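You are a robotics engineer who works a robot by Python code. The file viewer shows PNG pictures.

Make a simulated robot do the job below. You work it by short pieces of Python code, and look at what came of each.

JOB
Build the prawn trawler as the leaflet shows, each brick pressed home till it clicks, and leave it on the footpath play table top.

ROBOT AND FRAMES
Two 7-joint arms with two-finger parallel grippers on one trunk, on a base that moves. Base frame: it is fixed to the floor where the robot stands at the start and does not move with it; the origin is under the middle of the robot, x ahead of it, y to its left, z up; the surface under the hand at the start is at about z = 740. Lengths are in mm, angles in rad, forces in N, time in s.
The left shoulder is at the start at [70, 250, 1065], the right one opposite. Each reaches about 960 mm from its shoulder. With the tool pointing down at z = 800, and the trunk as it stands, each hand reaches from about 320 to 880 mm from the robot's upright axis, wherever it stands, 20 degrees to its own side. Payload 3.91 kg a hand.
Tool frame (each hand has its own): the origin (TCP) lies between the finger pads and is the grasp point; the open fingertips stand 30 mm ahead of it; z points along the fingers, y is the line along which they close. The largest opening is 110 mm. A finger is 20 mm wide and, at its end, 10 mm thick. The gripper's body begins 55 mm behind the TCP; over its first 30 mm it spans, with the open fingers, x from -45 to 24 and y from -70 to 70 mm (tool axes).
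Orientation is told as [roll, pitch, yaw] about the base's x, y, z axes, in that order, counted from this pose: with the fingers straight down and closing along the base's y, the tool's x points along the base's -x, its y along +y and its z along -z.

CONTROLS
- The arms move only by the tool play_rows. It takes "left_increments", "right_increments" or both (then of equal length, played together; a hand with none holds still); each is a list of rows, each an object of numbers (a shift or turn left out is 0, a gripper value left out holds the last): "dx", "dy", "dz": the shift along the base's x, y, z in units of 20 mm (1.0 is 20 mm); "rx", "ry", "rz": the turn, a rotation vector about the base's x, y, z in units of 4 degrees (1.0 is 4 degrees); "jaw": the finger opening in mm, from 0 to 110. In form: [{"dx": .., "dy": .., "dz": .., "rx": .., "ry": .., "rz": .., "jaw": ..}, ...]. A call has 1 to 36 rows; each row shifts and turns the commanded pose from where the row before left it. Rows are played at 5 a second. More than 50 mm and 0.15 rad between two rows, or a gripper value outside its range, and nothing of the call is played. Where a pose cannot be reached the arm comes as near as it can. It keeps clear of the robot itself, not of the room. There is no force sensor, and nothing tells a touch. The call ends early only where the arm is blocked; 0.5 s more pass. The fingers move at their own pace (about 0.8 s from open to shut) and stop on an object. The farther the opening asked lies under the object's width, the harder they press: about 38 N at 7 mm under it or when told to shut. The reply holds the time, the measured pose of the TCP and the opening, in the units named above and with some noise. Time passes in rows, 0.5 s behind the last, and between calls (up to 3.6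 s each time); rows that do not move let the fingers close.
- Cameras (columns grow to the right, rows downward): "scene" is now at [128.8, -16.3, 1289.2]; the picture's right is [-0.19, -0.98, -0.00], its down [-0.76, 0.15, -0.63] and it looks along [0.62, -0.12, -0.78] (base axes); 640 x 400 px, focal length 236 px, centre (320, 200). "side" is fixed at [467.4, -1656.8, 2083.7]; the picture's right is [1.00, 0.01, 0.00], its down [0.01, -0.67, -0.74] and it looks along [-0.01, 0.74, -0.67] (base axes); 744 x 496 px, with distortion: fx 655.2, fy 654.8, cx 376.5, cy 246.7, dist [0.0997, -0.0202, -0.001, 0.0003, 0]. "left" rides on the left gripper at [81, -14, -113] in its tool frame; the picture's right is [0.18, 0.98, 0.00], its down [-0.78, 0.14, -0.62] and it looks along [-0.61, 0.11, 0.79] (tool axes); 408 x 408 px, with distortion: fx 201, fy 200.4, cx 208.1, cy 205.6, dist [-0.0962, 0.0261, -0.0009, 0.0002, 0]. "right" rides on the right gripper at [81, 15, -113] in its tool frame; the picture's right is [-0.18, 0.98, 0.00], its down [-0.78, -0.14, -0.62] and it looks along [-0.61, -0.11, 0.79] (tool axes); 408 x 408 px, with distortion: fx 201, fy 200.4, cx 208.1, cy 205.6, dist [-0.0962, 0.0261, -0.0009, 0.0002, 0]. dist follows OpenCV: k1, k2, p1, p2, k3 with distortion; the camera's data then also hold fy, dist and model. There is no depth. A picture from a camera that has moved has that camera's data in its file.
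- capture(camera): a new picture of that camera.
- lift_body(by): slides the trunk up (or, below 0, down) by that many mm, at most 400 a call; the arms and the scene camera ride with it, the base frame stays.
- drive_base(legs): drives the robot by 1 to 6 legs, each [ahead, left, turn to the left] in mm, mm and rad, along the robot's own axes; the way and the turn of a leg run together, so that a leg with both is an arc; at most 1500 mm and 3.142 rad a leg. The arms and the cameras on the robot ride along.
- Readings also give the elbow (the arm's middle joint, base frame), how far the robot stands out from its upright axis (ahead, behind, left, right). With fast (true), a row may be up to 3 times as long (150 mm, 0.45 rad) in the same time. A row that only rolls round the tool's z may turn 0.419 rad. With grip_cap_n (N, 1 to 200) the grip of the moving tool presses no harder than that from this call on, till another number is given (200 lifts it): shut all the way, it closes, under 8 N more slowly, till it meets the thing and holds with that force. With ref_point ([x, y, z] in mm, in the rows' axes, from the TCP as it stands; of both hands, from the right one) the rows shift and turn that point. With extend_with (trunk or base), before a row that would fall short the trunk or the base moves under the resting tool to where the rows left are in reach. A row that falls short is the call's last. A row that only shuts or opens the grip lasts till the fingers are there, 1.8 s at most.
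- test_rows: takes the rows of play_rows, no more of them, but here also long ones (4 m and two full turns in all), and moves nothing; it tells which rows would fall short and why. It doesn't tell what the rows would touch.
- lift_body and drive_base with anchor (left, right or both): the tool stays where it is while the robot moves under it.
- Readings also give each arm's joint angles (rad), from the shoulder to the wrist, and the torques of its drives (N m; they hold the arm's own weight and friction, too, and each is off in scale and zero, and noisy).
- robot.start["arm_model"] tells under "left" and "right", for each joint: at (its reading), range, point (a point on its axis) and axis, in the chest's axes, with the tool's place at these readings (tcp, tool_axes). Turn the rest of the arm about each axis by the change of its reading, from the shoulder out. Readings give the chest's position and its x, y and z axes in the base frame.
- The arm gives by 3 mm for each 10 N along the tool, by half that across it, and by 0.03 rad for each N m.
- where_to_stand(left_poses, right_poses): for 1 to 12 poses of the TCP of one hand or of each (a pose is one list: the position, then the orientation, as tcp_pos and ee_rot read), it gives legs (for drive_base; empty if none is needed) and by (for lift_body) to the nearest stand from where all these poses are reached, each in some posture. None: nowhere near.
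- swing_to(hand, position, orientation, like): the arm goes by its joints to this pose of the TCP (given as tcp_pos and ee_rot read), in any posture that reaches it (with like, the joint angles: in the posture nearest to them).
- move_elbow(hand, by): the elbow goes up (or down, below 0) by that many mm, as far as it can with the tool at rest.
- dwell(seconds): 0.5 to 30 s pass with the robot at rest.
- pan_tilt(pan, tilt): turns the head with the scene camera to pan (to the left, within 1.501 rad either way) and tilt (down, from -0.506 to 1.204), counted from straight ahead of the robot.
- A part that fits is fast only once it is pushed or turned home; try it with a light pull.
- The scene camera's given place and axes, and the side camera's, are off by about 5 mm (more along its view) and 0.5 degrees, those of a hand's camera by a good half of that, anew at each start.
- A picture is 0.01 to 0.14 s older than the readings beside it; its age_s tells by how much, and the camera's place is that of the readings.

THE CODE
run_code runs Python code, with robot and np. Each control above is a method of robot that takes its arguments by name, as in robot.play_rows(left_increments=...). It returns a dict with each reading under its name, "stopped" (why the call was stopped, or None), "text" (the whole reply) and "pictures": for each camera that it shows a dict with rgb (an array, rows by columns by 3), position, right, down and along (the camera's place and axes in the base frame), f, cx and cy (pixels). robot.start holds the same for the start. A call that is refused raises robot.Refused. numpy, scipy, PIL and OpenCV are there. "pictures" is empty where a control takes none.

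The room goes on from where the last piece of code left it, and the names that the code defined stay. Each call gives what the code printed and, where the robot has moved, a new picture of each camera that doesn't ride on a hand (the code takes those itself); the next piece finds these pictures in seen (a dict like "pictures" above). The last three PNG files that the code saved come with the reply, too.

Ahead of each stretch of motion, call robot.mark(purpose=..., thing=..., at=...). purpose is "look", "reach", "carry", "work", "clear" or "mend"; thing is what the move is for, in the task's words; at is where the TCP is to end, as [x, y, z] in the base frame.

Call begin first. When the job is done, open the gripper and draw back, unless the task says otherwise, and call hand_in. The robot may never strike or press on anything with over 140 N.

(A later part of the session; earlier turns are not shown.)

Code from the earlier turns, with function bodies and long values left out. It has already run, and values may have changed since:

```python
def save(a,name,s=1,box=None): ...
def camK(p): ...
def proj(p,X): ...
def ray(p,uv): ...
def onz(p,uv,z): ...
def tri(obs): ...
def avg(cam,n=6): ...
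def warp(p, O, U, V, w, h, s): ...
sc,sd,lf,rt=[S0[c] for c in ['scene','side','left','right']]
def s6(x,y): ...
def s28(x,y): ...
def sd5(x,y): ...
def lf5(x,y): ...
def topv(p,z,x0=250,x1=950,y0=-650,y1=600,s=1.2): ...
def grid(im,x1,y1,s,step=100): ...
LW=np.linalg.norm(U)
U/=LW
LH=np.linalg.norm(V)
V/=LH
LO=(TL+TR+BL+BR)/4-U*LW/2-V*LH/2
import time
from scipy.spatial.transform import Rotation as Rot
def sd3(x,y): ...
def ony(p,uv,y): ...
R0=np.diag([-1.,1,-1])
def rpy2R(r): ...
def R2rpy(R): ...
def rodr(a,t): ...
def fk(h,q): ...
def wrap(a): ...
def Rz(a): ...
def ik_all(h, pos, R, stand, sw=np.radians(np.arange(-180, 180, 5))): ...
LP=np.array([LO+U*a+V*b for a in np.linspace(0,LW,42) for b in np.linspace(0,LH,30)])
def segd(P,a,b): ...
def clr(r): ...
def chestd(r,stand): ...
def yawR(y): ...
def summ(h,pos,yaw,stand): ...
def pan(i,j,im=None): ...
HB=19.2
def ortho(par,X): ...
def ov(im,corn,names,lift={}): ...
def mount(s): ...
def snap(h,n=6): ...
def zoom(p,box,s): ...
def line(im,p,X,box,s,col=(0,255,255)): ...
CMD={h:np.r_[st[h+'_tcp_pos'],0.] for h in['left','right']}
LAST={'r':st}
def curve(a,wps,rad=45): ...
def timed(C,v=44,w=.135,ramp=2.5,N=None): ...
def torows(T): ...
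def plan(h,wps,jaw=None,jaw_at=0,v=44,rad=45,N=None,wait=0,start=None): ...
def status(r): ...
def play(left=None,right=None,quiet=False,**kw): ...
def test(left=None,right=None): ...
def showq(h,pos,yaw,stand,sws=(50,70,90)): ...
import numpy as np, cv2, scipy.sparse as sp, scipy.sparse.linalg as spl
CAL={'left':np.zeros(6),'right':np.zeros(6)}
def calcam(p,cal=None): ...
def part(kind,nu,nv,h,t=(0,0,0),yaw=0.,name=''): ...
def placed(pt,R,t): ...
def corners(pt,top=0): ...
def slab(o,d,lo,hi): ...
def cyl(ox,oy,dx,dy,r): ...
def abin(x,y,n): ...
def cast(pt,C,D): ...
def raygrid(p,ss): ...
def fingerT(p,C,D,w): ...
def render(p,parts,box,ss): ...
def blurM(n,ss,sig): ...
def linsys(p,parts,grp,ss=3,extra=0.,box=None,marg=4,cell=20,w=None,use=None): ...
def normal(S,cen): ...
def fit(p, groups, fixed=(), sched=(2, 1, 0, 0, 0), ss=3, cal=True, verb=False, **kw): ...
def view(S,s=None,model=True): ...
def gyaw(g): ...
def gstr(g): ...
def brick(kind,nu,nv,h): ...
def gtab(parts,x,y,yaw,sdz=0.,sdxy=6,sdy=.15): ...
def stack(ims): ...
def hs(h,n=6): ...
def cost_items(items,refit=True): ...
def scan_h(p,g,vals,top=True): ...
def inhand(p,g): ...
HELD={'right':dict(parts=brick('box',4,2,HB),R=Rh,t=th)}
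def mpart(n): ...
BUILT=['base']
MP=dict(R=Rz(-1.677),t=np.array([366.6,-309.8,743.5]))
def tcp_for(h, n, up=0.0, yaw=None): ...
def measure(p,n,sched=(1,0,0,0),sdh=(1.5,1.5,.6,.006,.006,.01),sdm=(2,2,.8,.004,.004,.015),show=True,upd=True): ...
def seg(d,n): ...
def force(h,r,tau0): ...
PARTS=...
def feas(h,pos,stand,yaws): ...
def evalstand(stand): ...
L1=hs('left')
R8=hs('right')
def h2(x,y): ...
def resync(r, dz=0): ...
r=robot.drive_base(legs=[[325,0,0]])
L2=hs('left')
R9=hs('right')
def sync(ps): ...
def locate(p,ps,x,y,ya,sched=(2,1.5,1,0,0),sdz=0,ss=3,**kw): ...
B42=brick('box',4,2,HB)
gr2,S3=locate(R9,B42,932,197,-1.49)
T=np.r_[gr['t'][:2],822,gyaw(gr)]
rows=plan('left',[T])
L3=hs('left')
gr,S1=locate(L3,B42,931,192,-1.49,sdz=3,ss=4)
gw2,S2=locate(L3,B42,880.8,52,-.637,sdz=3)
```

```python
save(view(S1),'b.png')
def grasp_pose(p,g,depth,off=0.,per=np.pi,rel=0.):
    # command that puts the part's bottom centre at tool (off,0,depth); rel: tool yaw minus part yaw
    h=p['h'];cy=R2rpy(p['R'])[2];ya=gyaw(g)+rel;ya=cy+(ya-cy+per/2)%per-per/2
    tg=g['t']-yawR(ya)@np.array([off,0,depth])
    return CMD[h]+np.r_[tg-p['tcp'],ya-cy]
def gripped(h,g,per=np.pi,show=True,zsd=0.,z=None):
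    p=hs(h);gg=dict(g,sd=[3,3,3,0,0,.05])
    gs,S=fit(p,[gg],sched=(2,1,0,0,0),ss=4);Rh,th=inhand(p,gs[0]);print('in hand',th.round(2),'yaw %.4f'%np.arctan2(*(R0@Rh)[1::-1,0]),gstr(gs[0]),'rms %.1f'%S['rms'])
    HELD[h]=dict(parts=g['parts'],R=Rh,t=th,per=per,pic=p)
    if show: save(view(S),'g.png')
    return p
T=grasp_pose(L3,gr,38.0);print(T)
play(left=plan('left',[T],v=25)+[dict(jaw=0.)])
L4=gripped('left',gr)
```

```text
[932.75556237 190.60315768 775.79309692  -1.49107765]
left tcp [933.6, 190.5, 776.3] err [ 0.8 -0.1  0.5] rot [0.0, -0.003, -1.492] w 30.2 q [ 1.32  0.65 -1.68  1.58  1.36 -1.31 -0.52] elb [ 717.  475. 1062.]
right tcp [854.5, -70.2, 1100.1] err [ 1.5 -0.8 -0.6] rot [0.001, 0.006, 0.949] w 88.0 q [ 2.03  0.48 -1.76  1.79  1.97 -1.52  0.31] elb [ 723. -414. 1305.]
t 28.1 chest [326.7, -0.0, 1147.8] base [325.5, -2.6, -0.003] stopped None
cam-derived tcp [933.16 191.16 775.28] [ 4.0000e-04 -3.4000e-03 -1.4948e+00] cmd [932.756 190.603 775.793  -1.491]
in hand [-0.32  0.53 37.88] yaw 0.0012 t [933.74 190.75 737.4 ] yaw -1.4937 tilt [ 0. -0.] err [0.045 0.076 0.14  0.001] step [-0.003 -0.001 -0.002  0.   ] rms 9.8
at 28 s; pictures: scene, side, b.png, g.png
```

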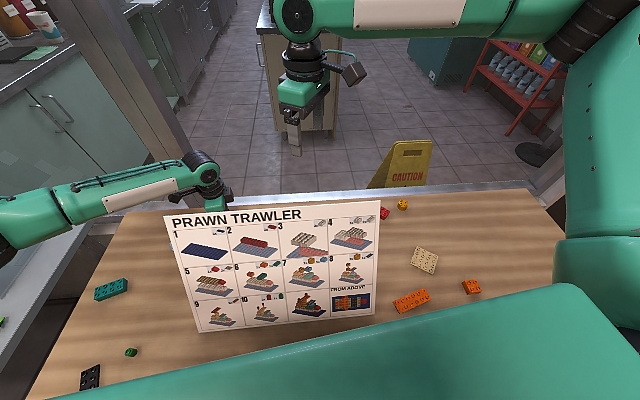

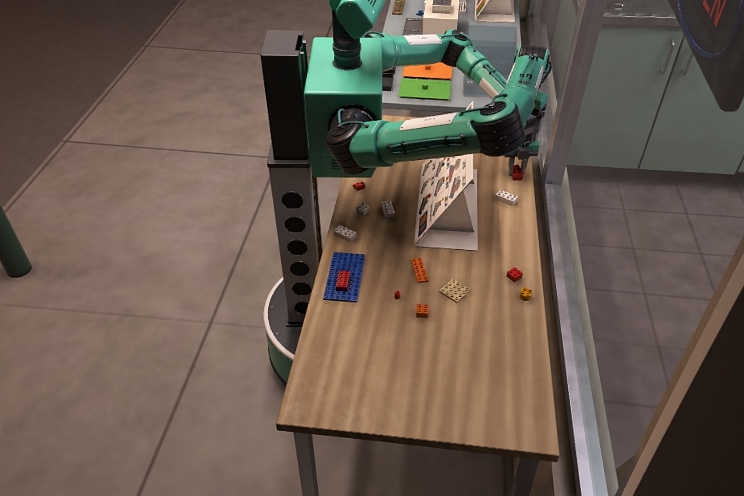

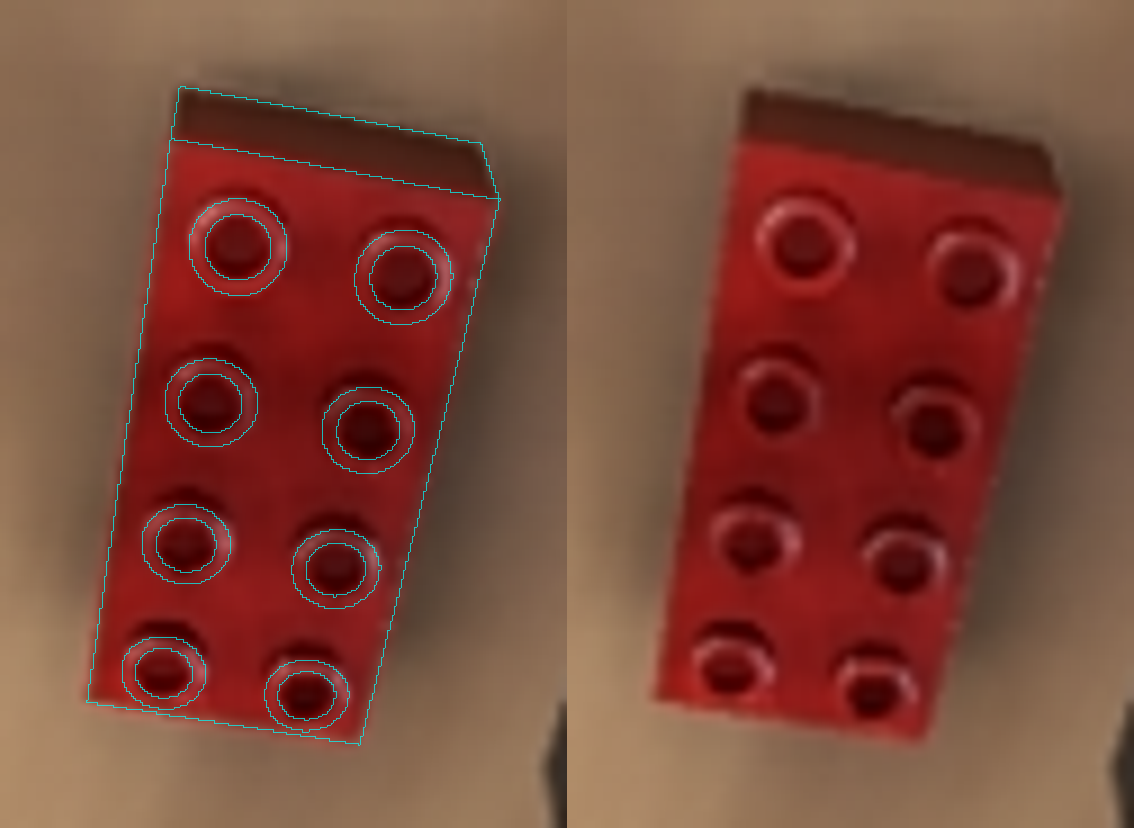

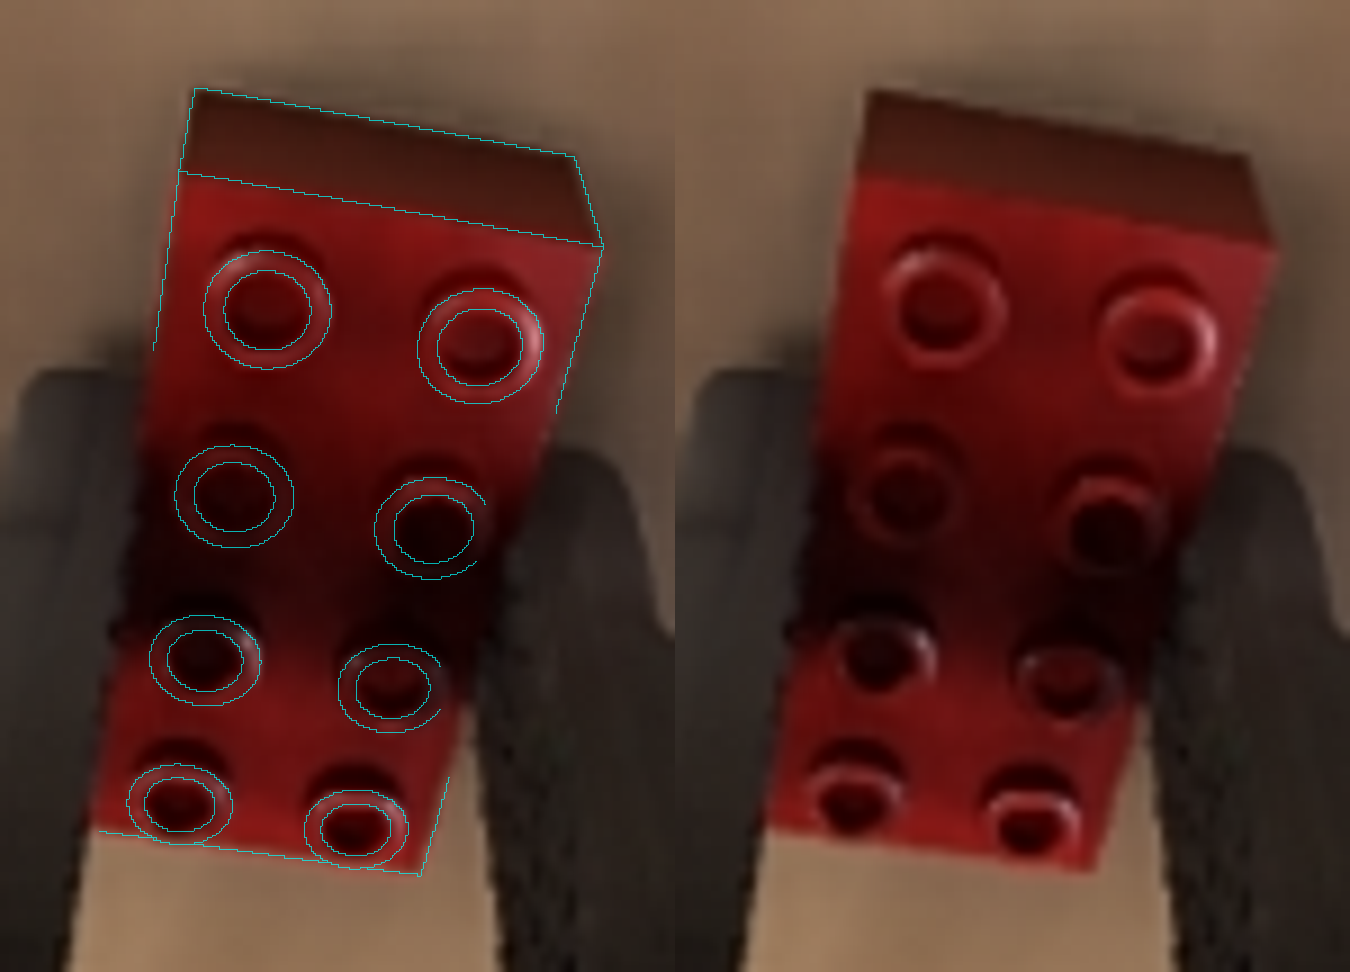

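```python
c=CMD['left']
ll=plan('left',[c+[0,0,90,0],(900,290,1100,-1.55)],rad=80)
rr=plan('right',[(881,40,1000,.934),(880.8,52,822,.934)],rad=80,wait=4)
tx=test(left=ll,right=rr);print(tx,len(ll),len(rr))
assert tx.startswith('every')
robot.mark(purpose='reach',thing='far white 2x4 brick',at=[881,52,776])
play(left=ll,right=rr)
R10=hs('right')
gw,S2=locate(R10,B42,880.8,52,-.637,sdz=3,ss=4);save(view(S2),'b.png');save(R10['rgb'],'a.png',2)
r=LAST['r'];W=np.array(r['right_tcp_pos'])+[0,0,190];print('forearm to leaflet now',segd(LP,np.array(r['right_elbow']),W),'at grip',segd(LP,np.array(r['right_elbow'])-[0,0,30],W-[0,0,46]))
```

```text
every row is in reach 11 14
left tcp [899.4, 288.7, 1101.6] err [-0.6 -1.3  1.6] rot [0.002, -0.005, -1.545] w 30.2 q [ 1.77  0.9  -1.45  1.75  1.74 -1.81 -0.67] elb [ 653.  555. 1199.]
right tcp [882.6, 51.9, 821.9] err [ 1.8 -0.1 -0.1] rot [-0.002, 0.009, 0.933] w 88.0 q [ 1.62  0.11 -1.99  1.51  1.66 -1.17  0.44] elb [ 795. -273. 1158.]
t 31.2 chest [327.4, 1.5, 1147.5] base [325.5, -2.6, -0.003] stopped None
cam-derived tcp [880.99  53.74 822.35] [-0.001   0.0083  0.9335] cmd [880.8    52.    822.      0.934]
t [880.9   53.61 737.38] yaw -0.6302 tilt [-0.  0.] err [0.047 0.051 0.147 0.001] step [ 0.013  0.023 -0.021  0.   ] rms 9.8
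forearm to leaflet now 133.2779995413199 at grip 119.8551021703299
at 31 s; pictures: scene, side, b.png, a.png
```

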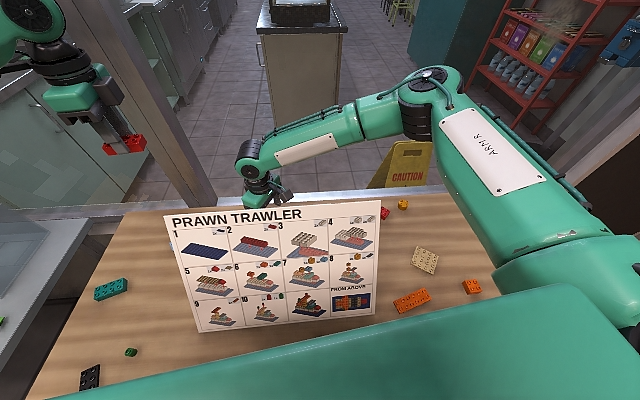

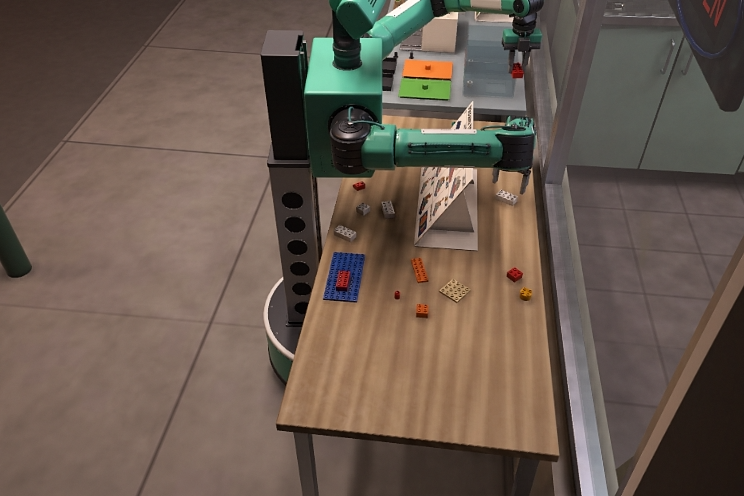

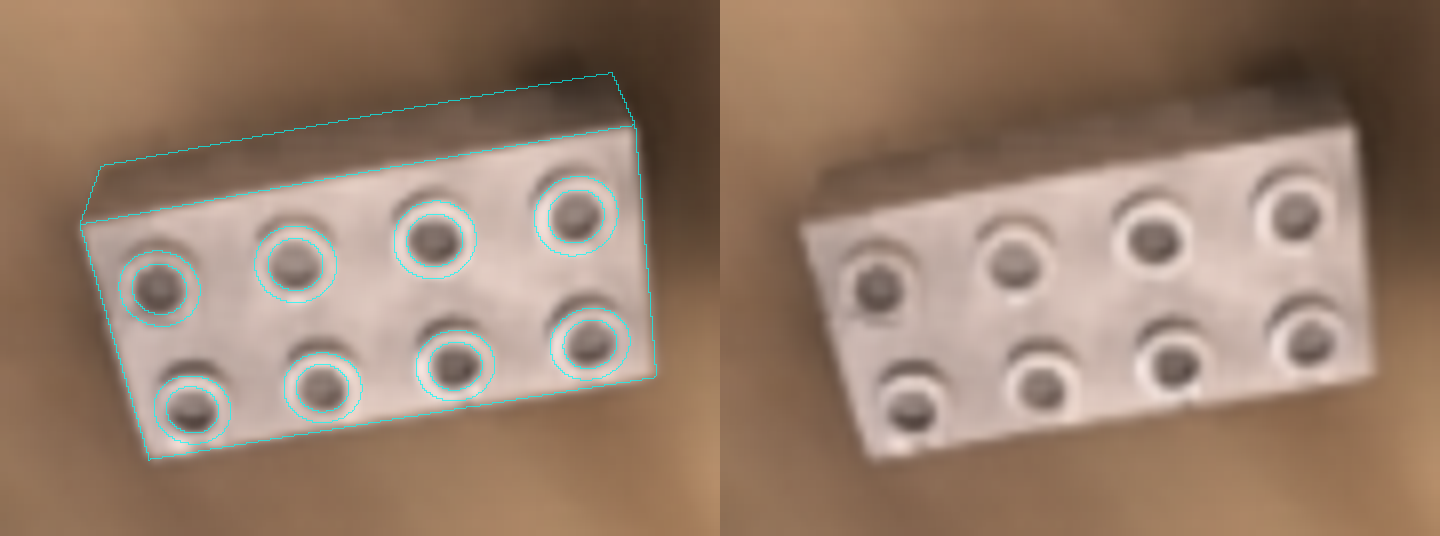

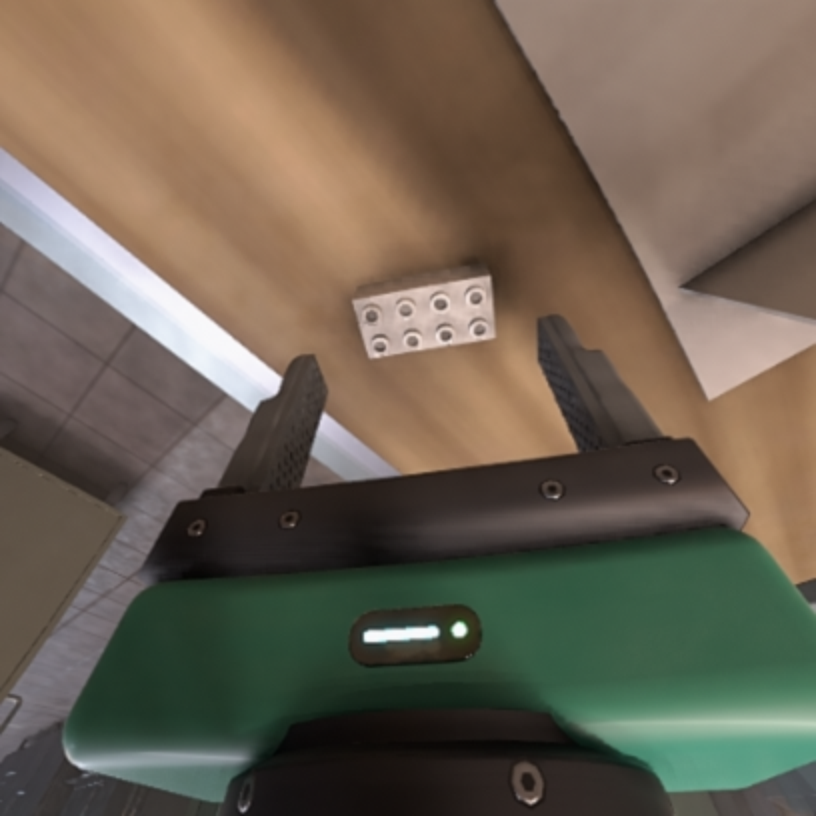

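```python
T=grasp_pose(R10,gw,35.5,off=-6.5,rel=np.pi/2);print(T)
play(right=plan('right',[T],v=25)+[dict(jaw=0.)])
R11=gripped('right',gw)
```

```text
[876.88078081  46.61924608 772.53567571   0.94115195]
left tcp [899.4, 288.7, 1101.7] err [-0.6 -1.3  1.7] rot [0.002, -0.005, -1.545] w 30.2 q [ 1.78  0.9  -1.46  1.75  1.75 -1.81 -0.67] elb [ 650.  552. 1199.]
right tcp [877.3, 47.5, 772.0] err [ 0.4  0.9 -0.5] rot [-0.001, 0.005, 0.942] w 62.8 q [ 1.56  0.1  -2.05  1.48  1.61 -1.09  0.44] elb [ 793. -271. 1134.]
t 33.6 chest [325.7, 0.2, 1143.8] base [325.5, -2.6, -0.003] stopped None
cam-derived tcp [878.36  48.95 770.97] [0.     0.0041 0.941 ] cmd [876.881  46.619 772.536   0.941]
in hand [-6.14 -0.23 33.21] yaw -1.5727 t [882.08  53.67 737.74] yaw -0.6317 tilt [-0.  0.] err [0.081 0.088 0.163 0.001] step [ 0.104  0.032 -0.114  0.   ] rms 11.9
at 34 s; pictures: scene, side, g.png
```

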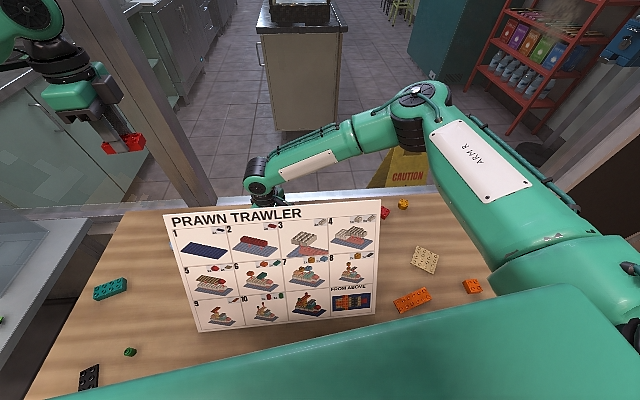

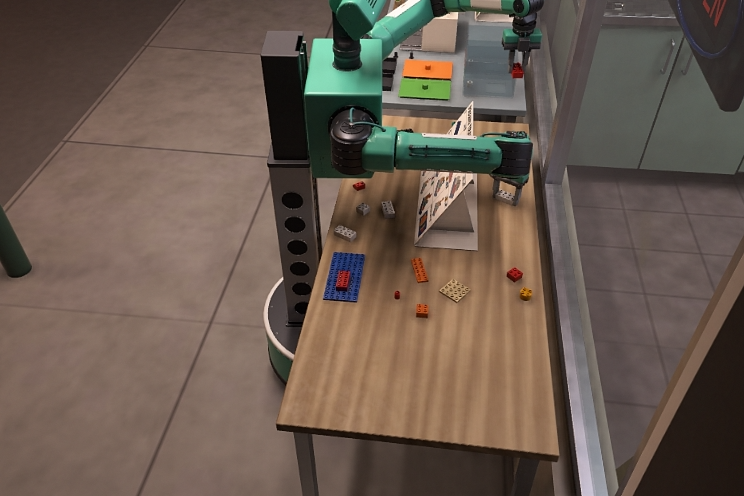

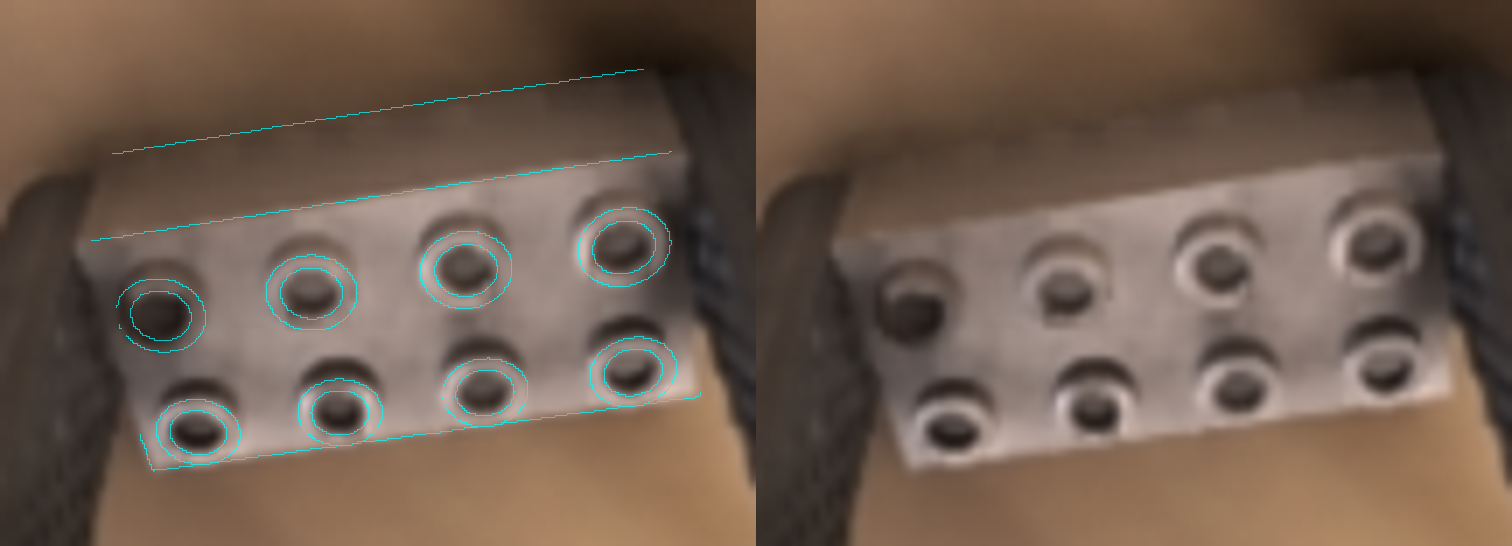

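```python
g,S=fit(R11,[dict(gw,t=np.array([882.1,53.7,737.]),sd=[3,3,3,0,0,.05])],sched=(1,0,0,0,0,0,0,0),ss=4);print(inhand(R11,g[0])[1],gstr(g[0]))
HELD['right']['R'],HELD['right']['t']=inhand(R11,g[0])
def mw(u,v,w): return MP['t']+MP['R']@[u,v,w]
def best(h,pos,y,stand):
    b=-1
    for r in ik_all(h,pos,yawR(y),stand,np.radians([60,70,80,90])):
        if r['q'][5]<0 and r['q'][1]<1.75: b=max(b,min(r['mg'],(chestd(r,stand)-70)/100,(clr(r)-80)/100))
    return b
TASK=[('left',k,(PARTS[k][0],PARTS[k][1],z),-1.2) for k in('whL','tanL','teal','yA','yB','blk','gl') for z in(770,830)]
TASK+=[('right',k,(PARTS[k][0],PARTS[k][1],z),1.0) for k in('whA','whB','wh22','slope','tanR','or','boom','rl') for z in(770,830)]
TASK+=[('left',n,mw(*a),-1.667) for n,a in(('red1',(-32,0,25)),('w',(0,0,45)),('tan',(16,0,60)),('teal',(16,0,70)),('blkp',(16,0,150)),('y3',(-32,0,160)),('glp',(-40,-40,190)))]
TASK+=[('right',n,mw(*a),1.474) for n,a in(('w1',(-58,0,45)),('w5',(60,0,90)),('slopep',(60,0,110)),('boomp',(-32,0,170)),('rlp',(-40,40,190)))]
res=[]
for bx in(-60,-30,0,30):
  for by in(-30,-60,-90,-120):
    for hd in(0,-.06,-.12,-.18):
        s_=(bx,by,hd,1145);v=[(best(h,pos,y,s_),h[0]+k) for h,k,pos,y in TASK];v.sort();res.append((round(v[0][0],2),s_,[(round(a,2),b) for a,b in v[:4]]))
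res.sort(reverse=True)
for a in res[:10]: print(a)
```

```text
[-6.22623335 -0.30125882 33.32610628] t [882.19  53.69 737.62] yaw -0.6312 tilt [-0. -0.] err [0.078 0.086 0.159 0.001] step [ 0.003  0.002 -0.005 -0.   ]
(np.float64(0.12), (0, -30, -0.18, 1145), [(np.float64(0.12), 'rslope'), (np.float64(0.14), 'ltan'), (np.float64(0.15), 'lteal'), (np.float64(0.15), 'rslope')])
(np.float64(0.12), (-30, -30, -0.18, 1145), [(np.float64(0.12), 'rslope'), (np.float64(0.15), 'rslope'), (np.float64(0.16), 'ltan'), (np.float64(0.17), 'lteal')])
(np.float64(0.11), (-30, -60, -0.12, 1145), [(np.float64(0.11), 'rslope'), (np.float64(0.14), 'rslope'), (np.float64(0.17), 'ltan'), (np.float64(0.17), 'lteal')])
(np.float64(0.11), (-60, -30, -0.18, 1145), [(np.float64(0.11), 'rslope'), (np.float64(0.15), 'rslope'), (np.float64(0.17), 'ltan'), (np.float64(0.18), 'lteal')])
(np.float64(0.1), (0, -60, -0.12, 1145), [(np.float64(0.1), 'rslope'), (np.float64(0.14), 'rslope'), (np.float64(0.15), 'ltan'), (np.float64(0.16), 'lteal')])
(np.float64(0.09), (0, -60, -0.06, 1145), [(np.float64(0.09), 'ltan'), (np.float64(0.1), 'lteal'), (np.float64(0.12), 'lw'), (np.float64(0.12), 'lblkp')])
(np.float64(0.09), (0, -90, 0, 1145), [(np.float64(0.09), 'lteal'), (np.float64(0.09), 'rboomp'), (np.float64(0.09), 'rslopep'), (np.float64(0.1), 'ltan')])
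(np.float64(0.09), (0, -90, -0.06, 1145), [(np.float64(0.09), 'rslope'), (np.float64(0.13), 'rslope'), (np.float64(0.13), 'rslopep'), (np.float64(0.14), 'rboomp')])
(np.float64(0.09), (-30, -30, -0.12, 1145), [(np.float64(0.09), 'ltan'), (np.float64(0.1), 'lteal'), (np.float64(0.12), 'lw'), (np.float64(0.13), 'lblkp')])
(np.float64(0.08), (30, -60, -0.12, 1145), [(np.float64(0.08), 'rboomp'), (np.float64(0.1), 'rslope'), (np.float64(0.1), 'rslopep'), (np.float64(0.12), 'rw5')])
at 34 s; pictures: none, as the robot has not moved
```

```python
robot.mark(purpose='carry',thing='far white 2x4 brick and far red 2x4 brick',at=[470,-500,1100])
c=CMD['right']
rr=plan('right',[c+[6,0,110,0],(885,-20,1090,1.05),(860,-300,1100,1.5)],rad=90)
ll=plan('left',[(820,120,1100,-1.52)],wait=10)
tx=test(left=ll,right=rr);print(tx,len(ll),len(rr));assert tx.startswith('every')
play(left=ll,right=rr)
def leg_to(x,y,hd,cur):
    th=hd-cur[2];d=(Rz(-cur[2])@[x-cur[0],y-cur[1],0])[:2]
    Vm=np.eye(2) if abs(th)<1e-6 else np.array([[np.sin(th),-(1-np.cos(th))],[1-np.cos(th),np.sin(th)]])/th
    return [float(v) for v in np.r_[np.linalg.solve(Vm,d),th]]
assert LAST['r']['right_tcp_pos'][2]>1090 and LAST['r']['left_tcp_pos'][2]>1090
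lg=leg_to(0,-45,-.15,(325.5,-1,0.));print(lg)
r=robot.drive_base(legs=[lg]);resync(r)
L5=hs('left');R12=hs('right');sync([L5,R12])
save(np.hstack([L5['rgb'],R12['rgb']]),'c.png',2)
```

```text
every row is in reach 17 16
left tcp [821.4, 119.7, 1100.4] err [ 1.4 -0.3  0.4] rot [-0.004, -0.001, -1.517] w 30.2 q [ 1.79  0.63 -1.44  1.94  1.84 -1.74 -0.17] elb [ 721.  470. 1221.]
right tcp [860.6, -297.5, 1100.8] err [0.6 2.5 0.8] rot [0.0, 0.007, 1.501] w 62.8 q [ 2.02  0.98 -1.76  1.87  1.86 -1.68 -0.61] elb [ 614. -570. 1244.]
t 38.2 chest [326.4, 0.1, 1147.1] base [325.5, -2.6, -0.003] stopped None
[-321.589458510136, -68.3299690459171, -0.15]
left tcp [506.6, -1.4, 1101.3] err [  0.9 -11.8   1.3] rot [0.001, -0.005, -1.664] w 30.2 q [ 1.79  0.64 -1.44  1.95  1.83 -1.74 -0.17] elb [ 457.  365. 1221.]
right tcp [483.8, -418.7, 1101.0] err [-3.7 -7.6  1. ] rot [-0.002, 0.004, 1.353] w 62.8 q [ 2.02  0.98 -1.76  1.87  1.86 -1.68 -0.61] elb [ 199. -655. 1243.]
t 40.6 chest [-0.2, -46.0, 1146.5] base [-1.0, -43.0, -0.141] stopped None
cam-derived tcp [ 5.05800e+02 -6.60000e-01  1.10123e+03] [ 0.0028 -0.0036 -1.6664] cmd [ 505.664   10.41  1100.      -1.658]
cam-derived tcp [ 483.31 -418.02 1100.45] [4.0000e-04 5.5000e-03 1.3544e+00] cmd [ 487.508 -411.1   1100.       1.362]
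at 41 s; pictures: scene, side, c.png
```

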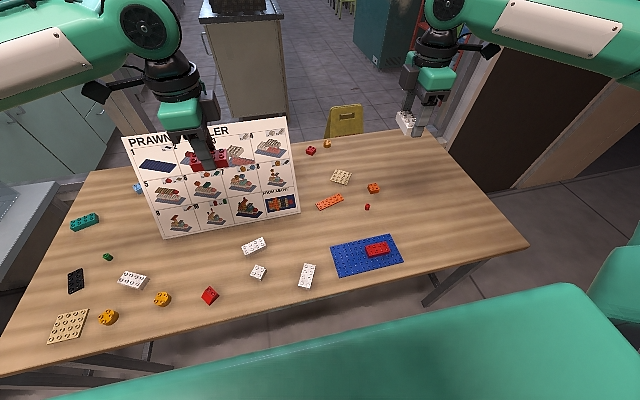

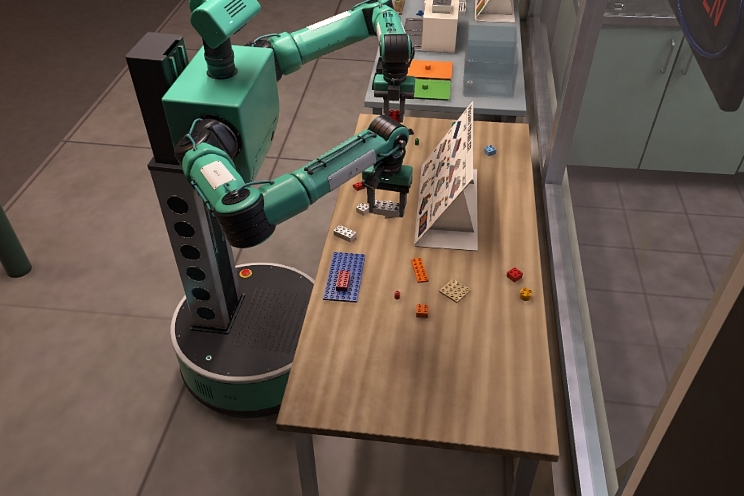

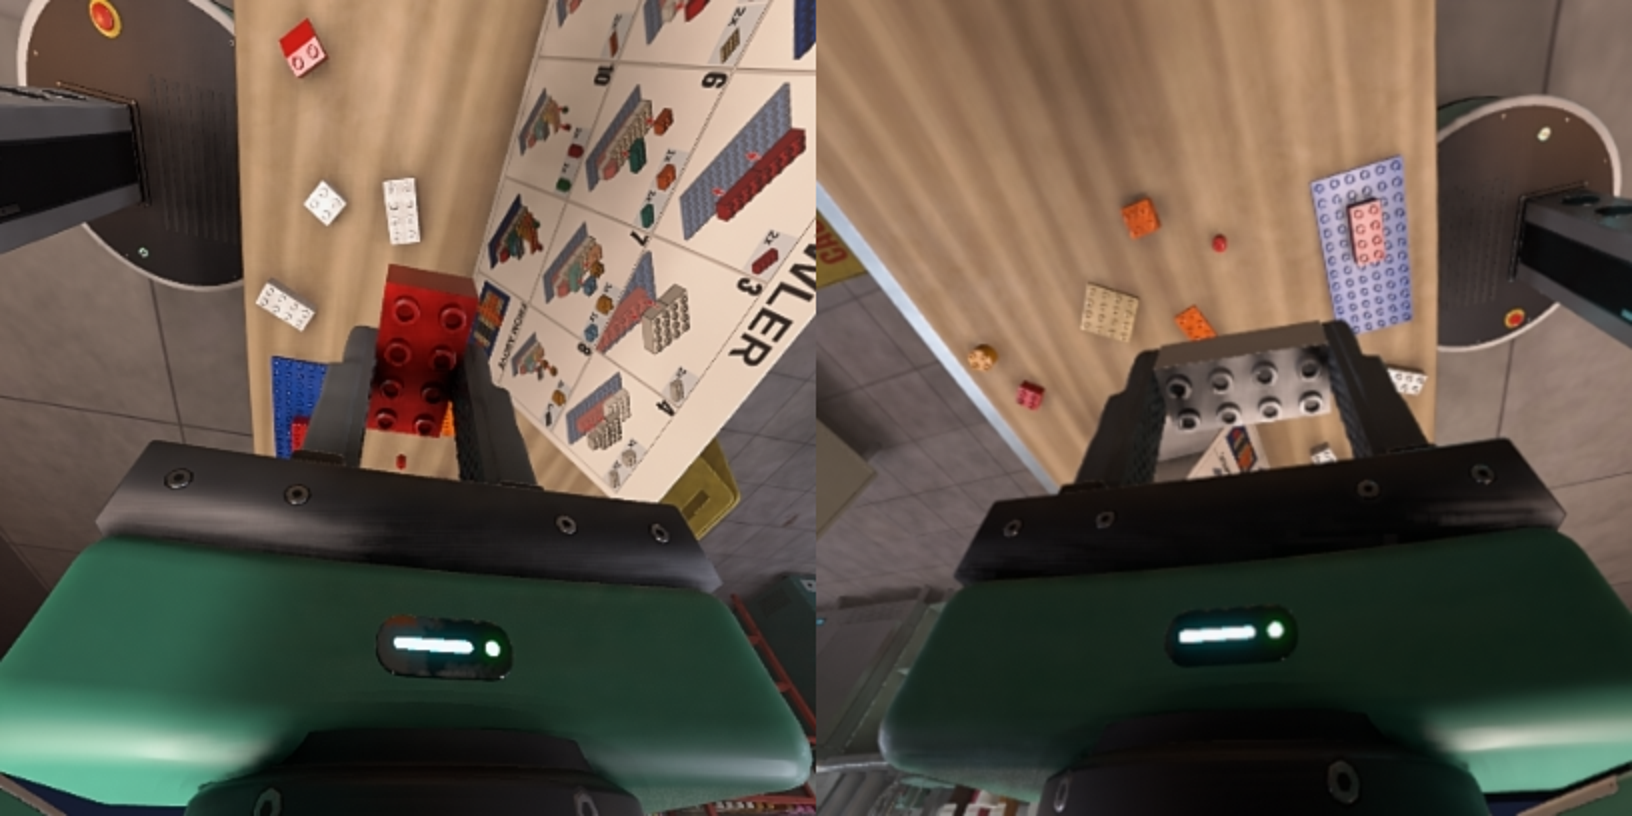

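```python
STAND=(0,-45,-.147,1146)
def refind(p,sdz=0.,sched=(2,1,0,0),fixed=(),upd=True):
    g,S=fit(p,[dict(parts=[mpart(k) for k in BUILT],R=MP['R'],t=MP['t'],sd=[4,4,sdz,0,0,.03])],fixed=fixed,sched=sched);print('model',gstr(g[0]),'rms %.1f'%S['rms'])
    if upd: MP['R']=Rz(gyaw(g[0]));MP['t']=np.r_[g[0]['t'][:2],743.2]
    return g[0],S
def heldparts(p): H=HELD[p['h']];return [placed(q,p['R']@H['R'],p['tcp']+p['R']@H['t']) for q in H['parts']]
refind(R12,fixed=heldparts(R12),upd=False)
def mv(u,v=0,w=0): return np.r_[MP['R']@[u,v,w],0]
T=tcp_for('left','red1',10)+mv(-4);print(T)
ll=plan('left',[T+mv(-25,0,70),T+mv(0,0,28),T],rad=60)
rr=plan('right',[(440,-500,900,1.47)])
tx=test(left=ll,right=rr);print(tx,len(ll),len(rr));assert tx.startswith('every')
robot.mark(purpose='carry',thing='red 2x4 brick',at=[float(x) for x in tcp_for('left','red1')[:3]])
play(left=ll,right=rr)
L6=hs('left')
m=measure(L6,'red1',sched=(2,1,0,0,0),sdh=(1.5,1.5,0,0,0,.005),sdm=(3,3,1.5,0,0,.015),upd=False)
```

```text
model t [ 366.72 -309.73  743.2 ] yaw -1.6673 tilt [0. 0.] err [0.05  0.049 0.    0.001] step [-0.021  0.059 -0.    -0.   ] rms 11.1
[ 369.9803633  -272.59715561  791.08118787   -1.66865148]
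every row is in reach 13 8
left tcp [370.4, -271.7, 791.5] err [0.4 0.9 0.4] rot [0.001, -0.005, -1.664] w 30.2 q [ 1.37 -0.1  -1.82  1.63  1.35 -1.36  0.27] elb [ 476.   73. 1062.]
right tcp [440.5, -501.4, 897.8] err [ 0.5 -1.4 -2.2] rot [-0.001, 0.006, 1.47] w 62.8 q [ 1.74  1.21 -1.94  1.98  1.54 -1.36 -0.86] elb [ 132. -689. 1167.]
t 43.7 chest [0.5, -46.2, 1147.9] base [-0.8, -42.9, -0.141] stopped None
cam-derived tcp [ 369.32 -272.18  790.46] [ 7.0000e-04 -3.0000e-03 -1.6671e+00] cmd [ 369.98  -272.597  791.081   -1.669]
held [-0.24  0.5  37.88] was [-0.32  0.53 37.88] err [0.05 0.04 0.  ] step [-0.  0.  0.]
model t [ 365.51 -312.06  743.57] yaw -1.6732 tilt [-0. -0.] err [0.055 0.043 0.095 0.001] step [-0.041 -0.496  0.223 -0.   ]
off home (u,v,w) [-7.71  0.25  9.  ] yaw 0.0085 tilt [ 0.0004 -0.0002] rms 11.1
at 44 s; pictures: scene, side, m.png
```

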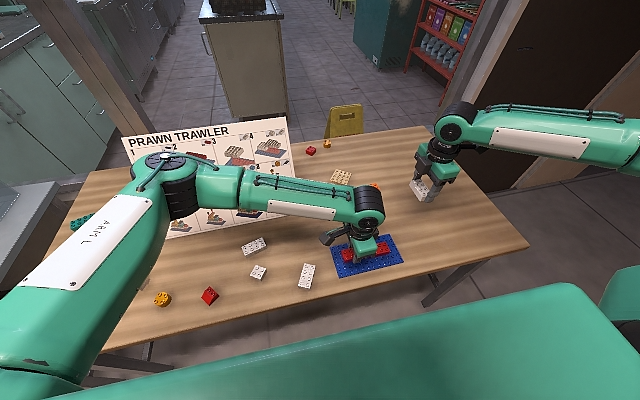

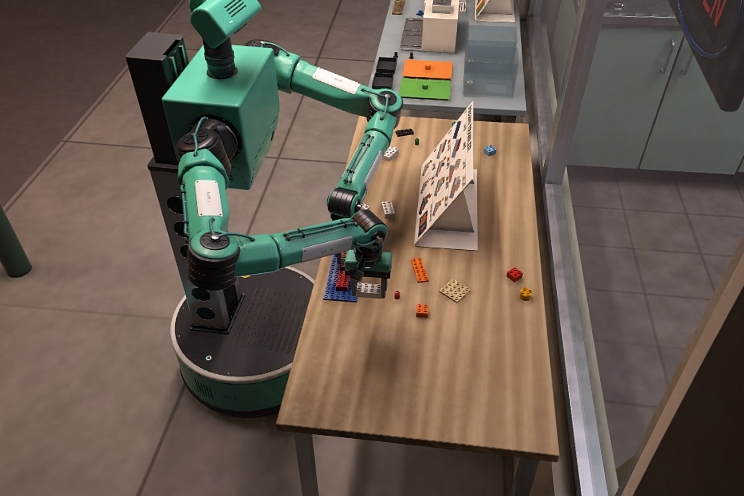

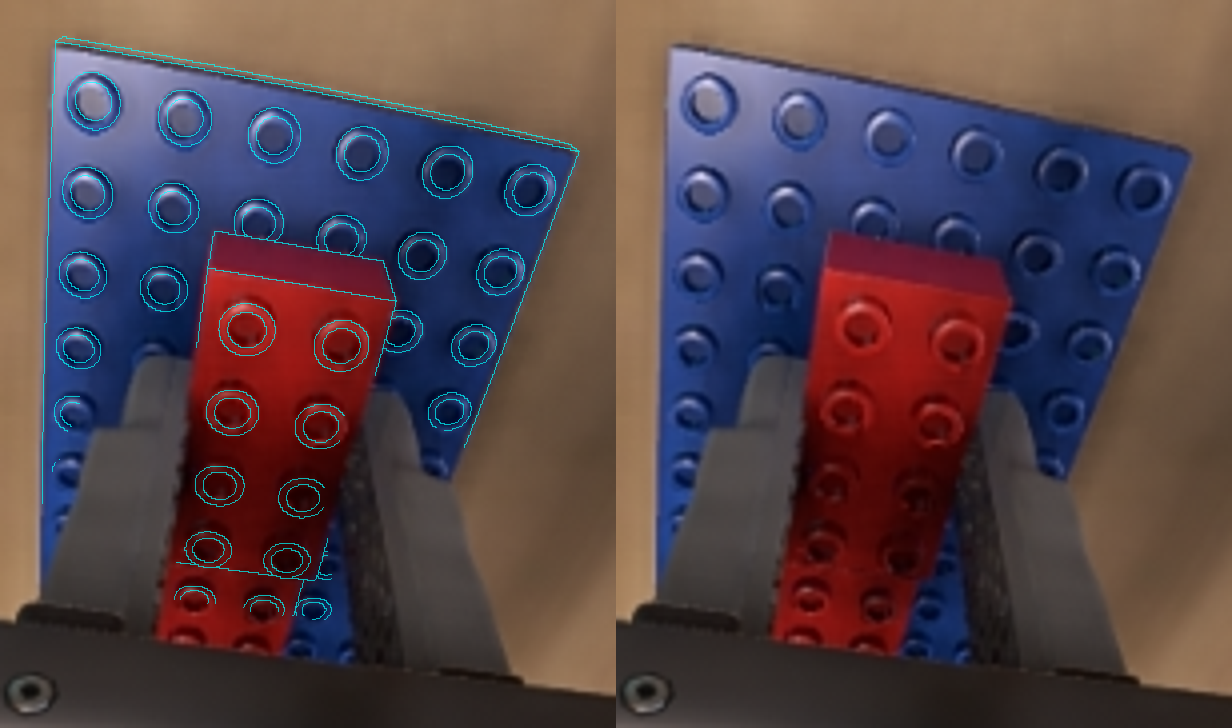

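```python
fit_once=fit
def fit(p,groups,fixed=(),sched=(2,1,0),ss=3,cal=True,verb=False,**kw):
    pc=calcam(p) if cal else p;gs=[dict(g) for g in groups];acc=np.zeros(6*len(gs));sd=np.concatenate([g['sd'] for g in gs])+1e-7
    sc_=np.tile([1,1,1,40,40,40],len(gs))
    for ex in sorted(set(sched),reverse=True):
        for it in range(10 if ex else 14):
            parts=[placed(q,g['R'],g['t']) for g in gs for q in g['parts']]+list(fixed)
            grp=[i for i,g in enumerate(gs) for q in g['parts']]+[-1]*len(fixed)
            S=linsys(pc,parts,grp,ss=ss if ex==0 else 2,extra=ex,**kw);Hh,b=normal(S,[g['t'] for g in gs])
            Hp=Hh+np.diag(1/sd**2);dx=np.linalg.solve(Hp,b-acc/sd**2);acc+=dx
            for i,g in enumerate(gs): g['t']=g['t']+dx[6*i:6*i+3];g['R']=Rot.from_rotvec(dx[6*i+3:6*i+6]).as_matrix()@g['R']
            if verb: print(ex,round(S['rms'],2),dx.round(3))
            if np.abs(dx*sc_).max()<(.15 if ex else .025): break
    cov=np.linalg.inv(Hp)
    for i,g in enumerate(gs): g['err']=np.sqrt(np.diag(cov))[6*i:6*i+6];g['step']=dx[6*i:6*i+6]
    S['p']=pc
    return gs,S
t0=time.time()
m=measure(L6,'red1',sched=(3,2,1,0),sdh=(1.5,1.5,0,0,0,.005),sdm=(3,3,1.5,0,0,.015),upd=False);print(time.time()-t0)
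m2=measure(L6,'red1',sched=(3,2,1,0),sdh=(1.5,1.5,1,0.01,0.01,.005),sdm=(3,3,1.5,0.01,0.01,.015),upd=False,show=False)
```

```text
held [-0.21  0.5  37.88] was [-0.32  0.53 37.88] err [0.05 0.03 0.  ] step [-0.   -0.01 -0.  ]
model t [ 365.64 -312.39  743.65] yaw -1.6702 tilt [0. 0.] err [0.038 0.024 0.067 0.   ] step [-0.011 -0.004 -0.003  0.   ]
off home (u,v,w) [-8.05  0.21  8.93] yaw 0.0060 tilt [ 0.0004 -0.0002] rms 9.1
23.14868426322937
held [-0.06  0.47 37.47] was [-0.32  0.53 37.88] err [0.11 0.11 0.19] step [ 0.01 -0.    0.01]
model t [ 365.63 -312.39  743.74] yaw -1.6709 tilt [0.0054 0.001 ] err [0.038 0.026 0.126 0.001] step [-0.005 -0.    -0.015 -0.   ]
off home (u,v,w) [-8.2   0.1   9.31] yaw 0.0060 tilt [ 0.0016 -0.0062] rms 9.1
at 44 s; pictures: m.png
```

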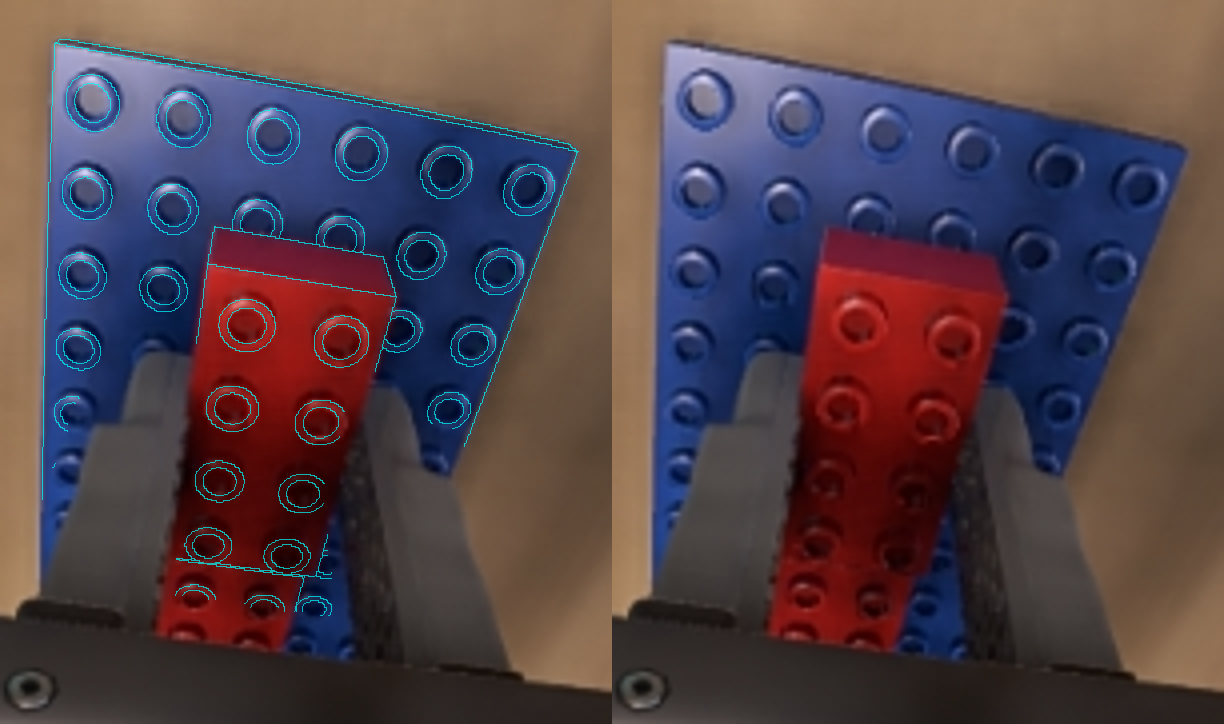

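```python
def shiftcal(h,d):
    CAL[h][:3]+=d
    if h in HELD: HELD[h]['t']=HELD[h]['t']+d
HELD['left']['t']=inhand(L6,m['gh'])[1]
shiftcal('left',np.array([2.5,-.5,0]));shiftcal('right',np.array([.6,.3,0]))
MP['R']=Rz(-1.6685);MP['t']=np.array([366.4,-310.,743.3])
def press(h,n,m,thing,over=11.,bias=(0,0),dy=None,hold=0):
    rel=m['rel'];d=np.r_[-(MP['R']@[rel[0]-bias[0],rel[1]-bias[1],0])[:2],0,-(m['dy'] if dy is None else dy)]
    robot.mark(purpose='work',thing=thing,at=[float(x) for x in CMD[h][:3]+[d[0],d[1],-rel[2]]])
    HOME[h]=CMD[h][2]-rel[2];z=rel[2];first=max(0,z-6.5);d[2]=-first;z-=first
    k=1 if np.hypot(*d[:2])<2.5 else 2
    rows=seg(d,k)+seg([0,0,-1,0],1)+seg([0,0,-(z-1),0],3)+seg([0,0,-over,0],3)+[dict(dx=0.)]*hold
    TAU[h]=np.array(LAST['r'][h+'_joint torques'])
    r=play(**{h:rows},quiet=True);pstat(h)
def pstat(h):
    r=LAST['r'];print(h,'tcp',r[h+'_tcp_pos'],'err',(np.array(r[h+'_tcp_pos'])-CMD[h][:3]).round(1),'above home %.1f'%(r[h+'_tcp_pos'][2]-HOME[h]),'rot',r[h+'_ee_rot'],'w',r[h+'_width'],'F',force(h,r,TAU[h]),'t',r['clock'])
HOME={};TAU={}
press('left','red1',m,'red 2x4 brick',dy=.005)
L7=hs('left')
m=measure(L7,'red1',sched=(1,0),sdh=(1.5,1.5,0,0,0,.005),sdm=(3,3,1.5,0,0,.015),upd=False)
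```

```text
left tcp [369.1, -280.4, 782.2] err [ 0.1  0.2 11. ] above home 0.0 rot [0.0, -0.003, -1.673] w 30.2 F [-0.   4.9 29.1] t 45.7
cam-derived tcp [ 370.01 -280.99  781.87] [ 0.0023 -0.0017 -1.6731] cmd [ 368.99  -280.591  771.156   -1.674]
held [ 2.28  0.05 37.88] was [ 2.29  0.   37.88] err [0.05 0.03 0.  ] step [-0.01 -0.01  0.  ]
model t [ 367.06 -310.39  744.57] yaw -1.6718 tilt [ 0. -0.] err [0.031 0.019 0.052 0.   ] step [ 0.015 -0.003  0.001  0.   ]
off home (u,v,w) [ 0.23  0.11 -0.58] yaw 0.0018 tilt [ 0.0017 -0.0018] rms 9.6
at 46 s; pictures: scene, side, m.png
```

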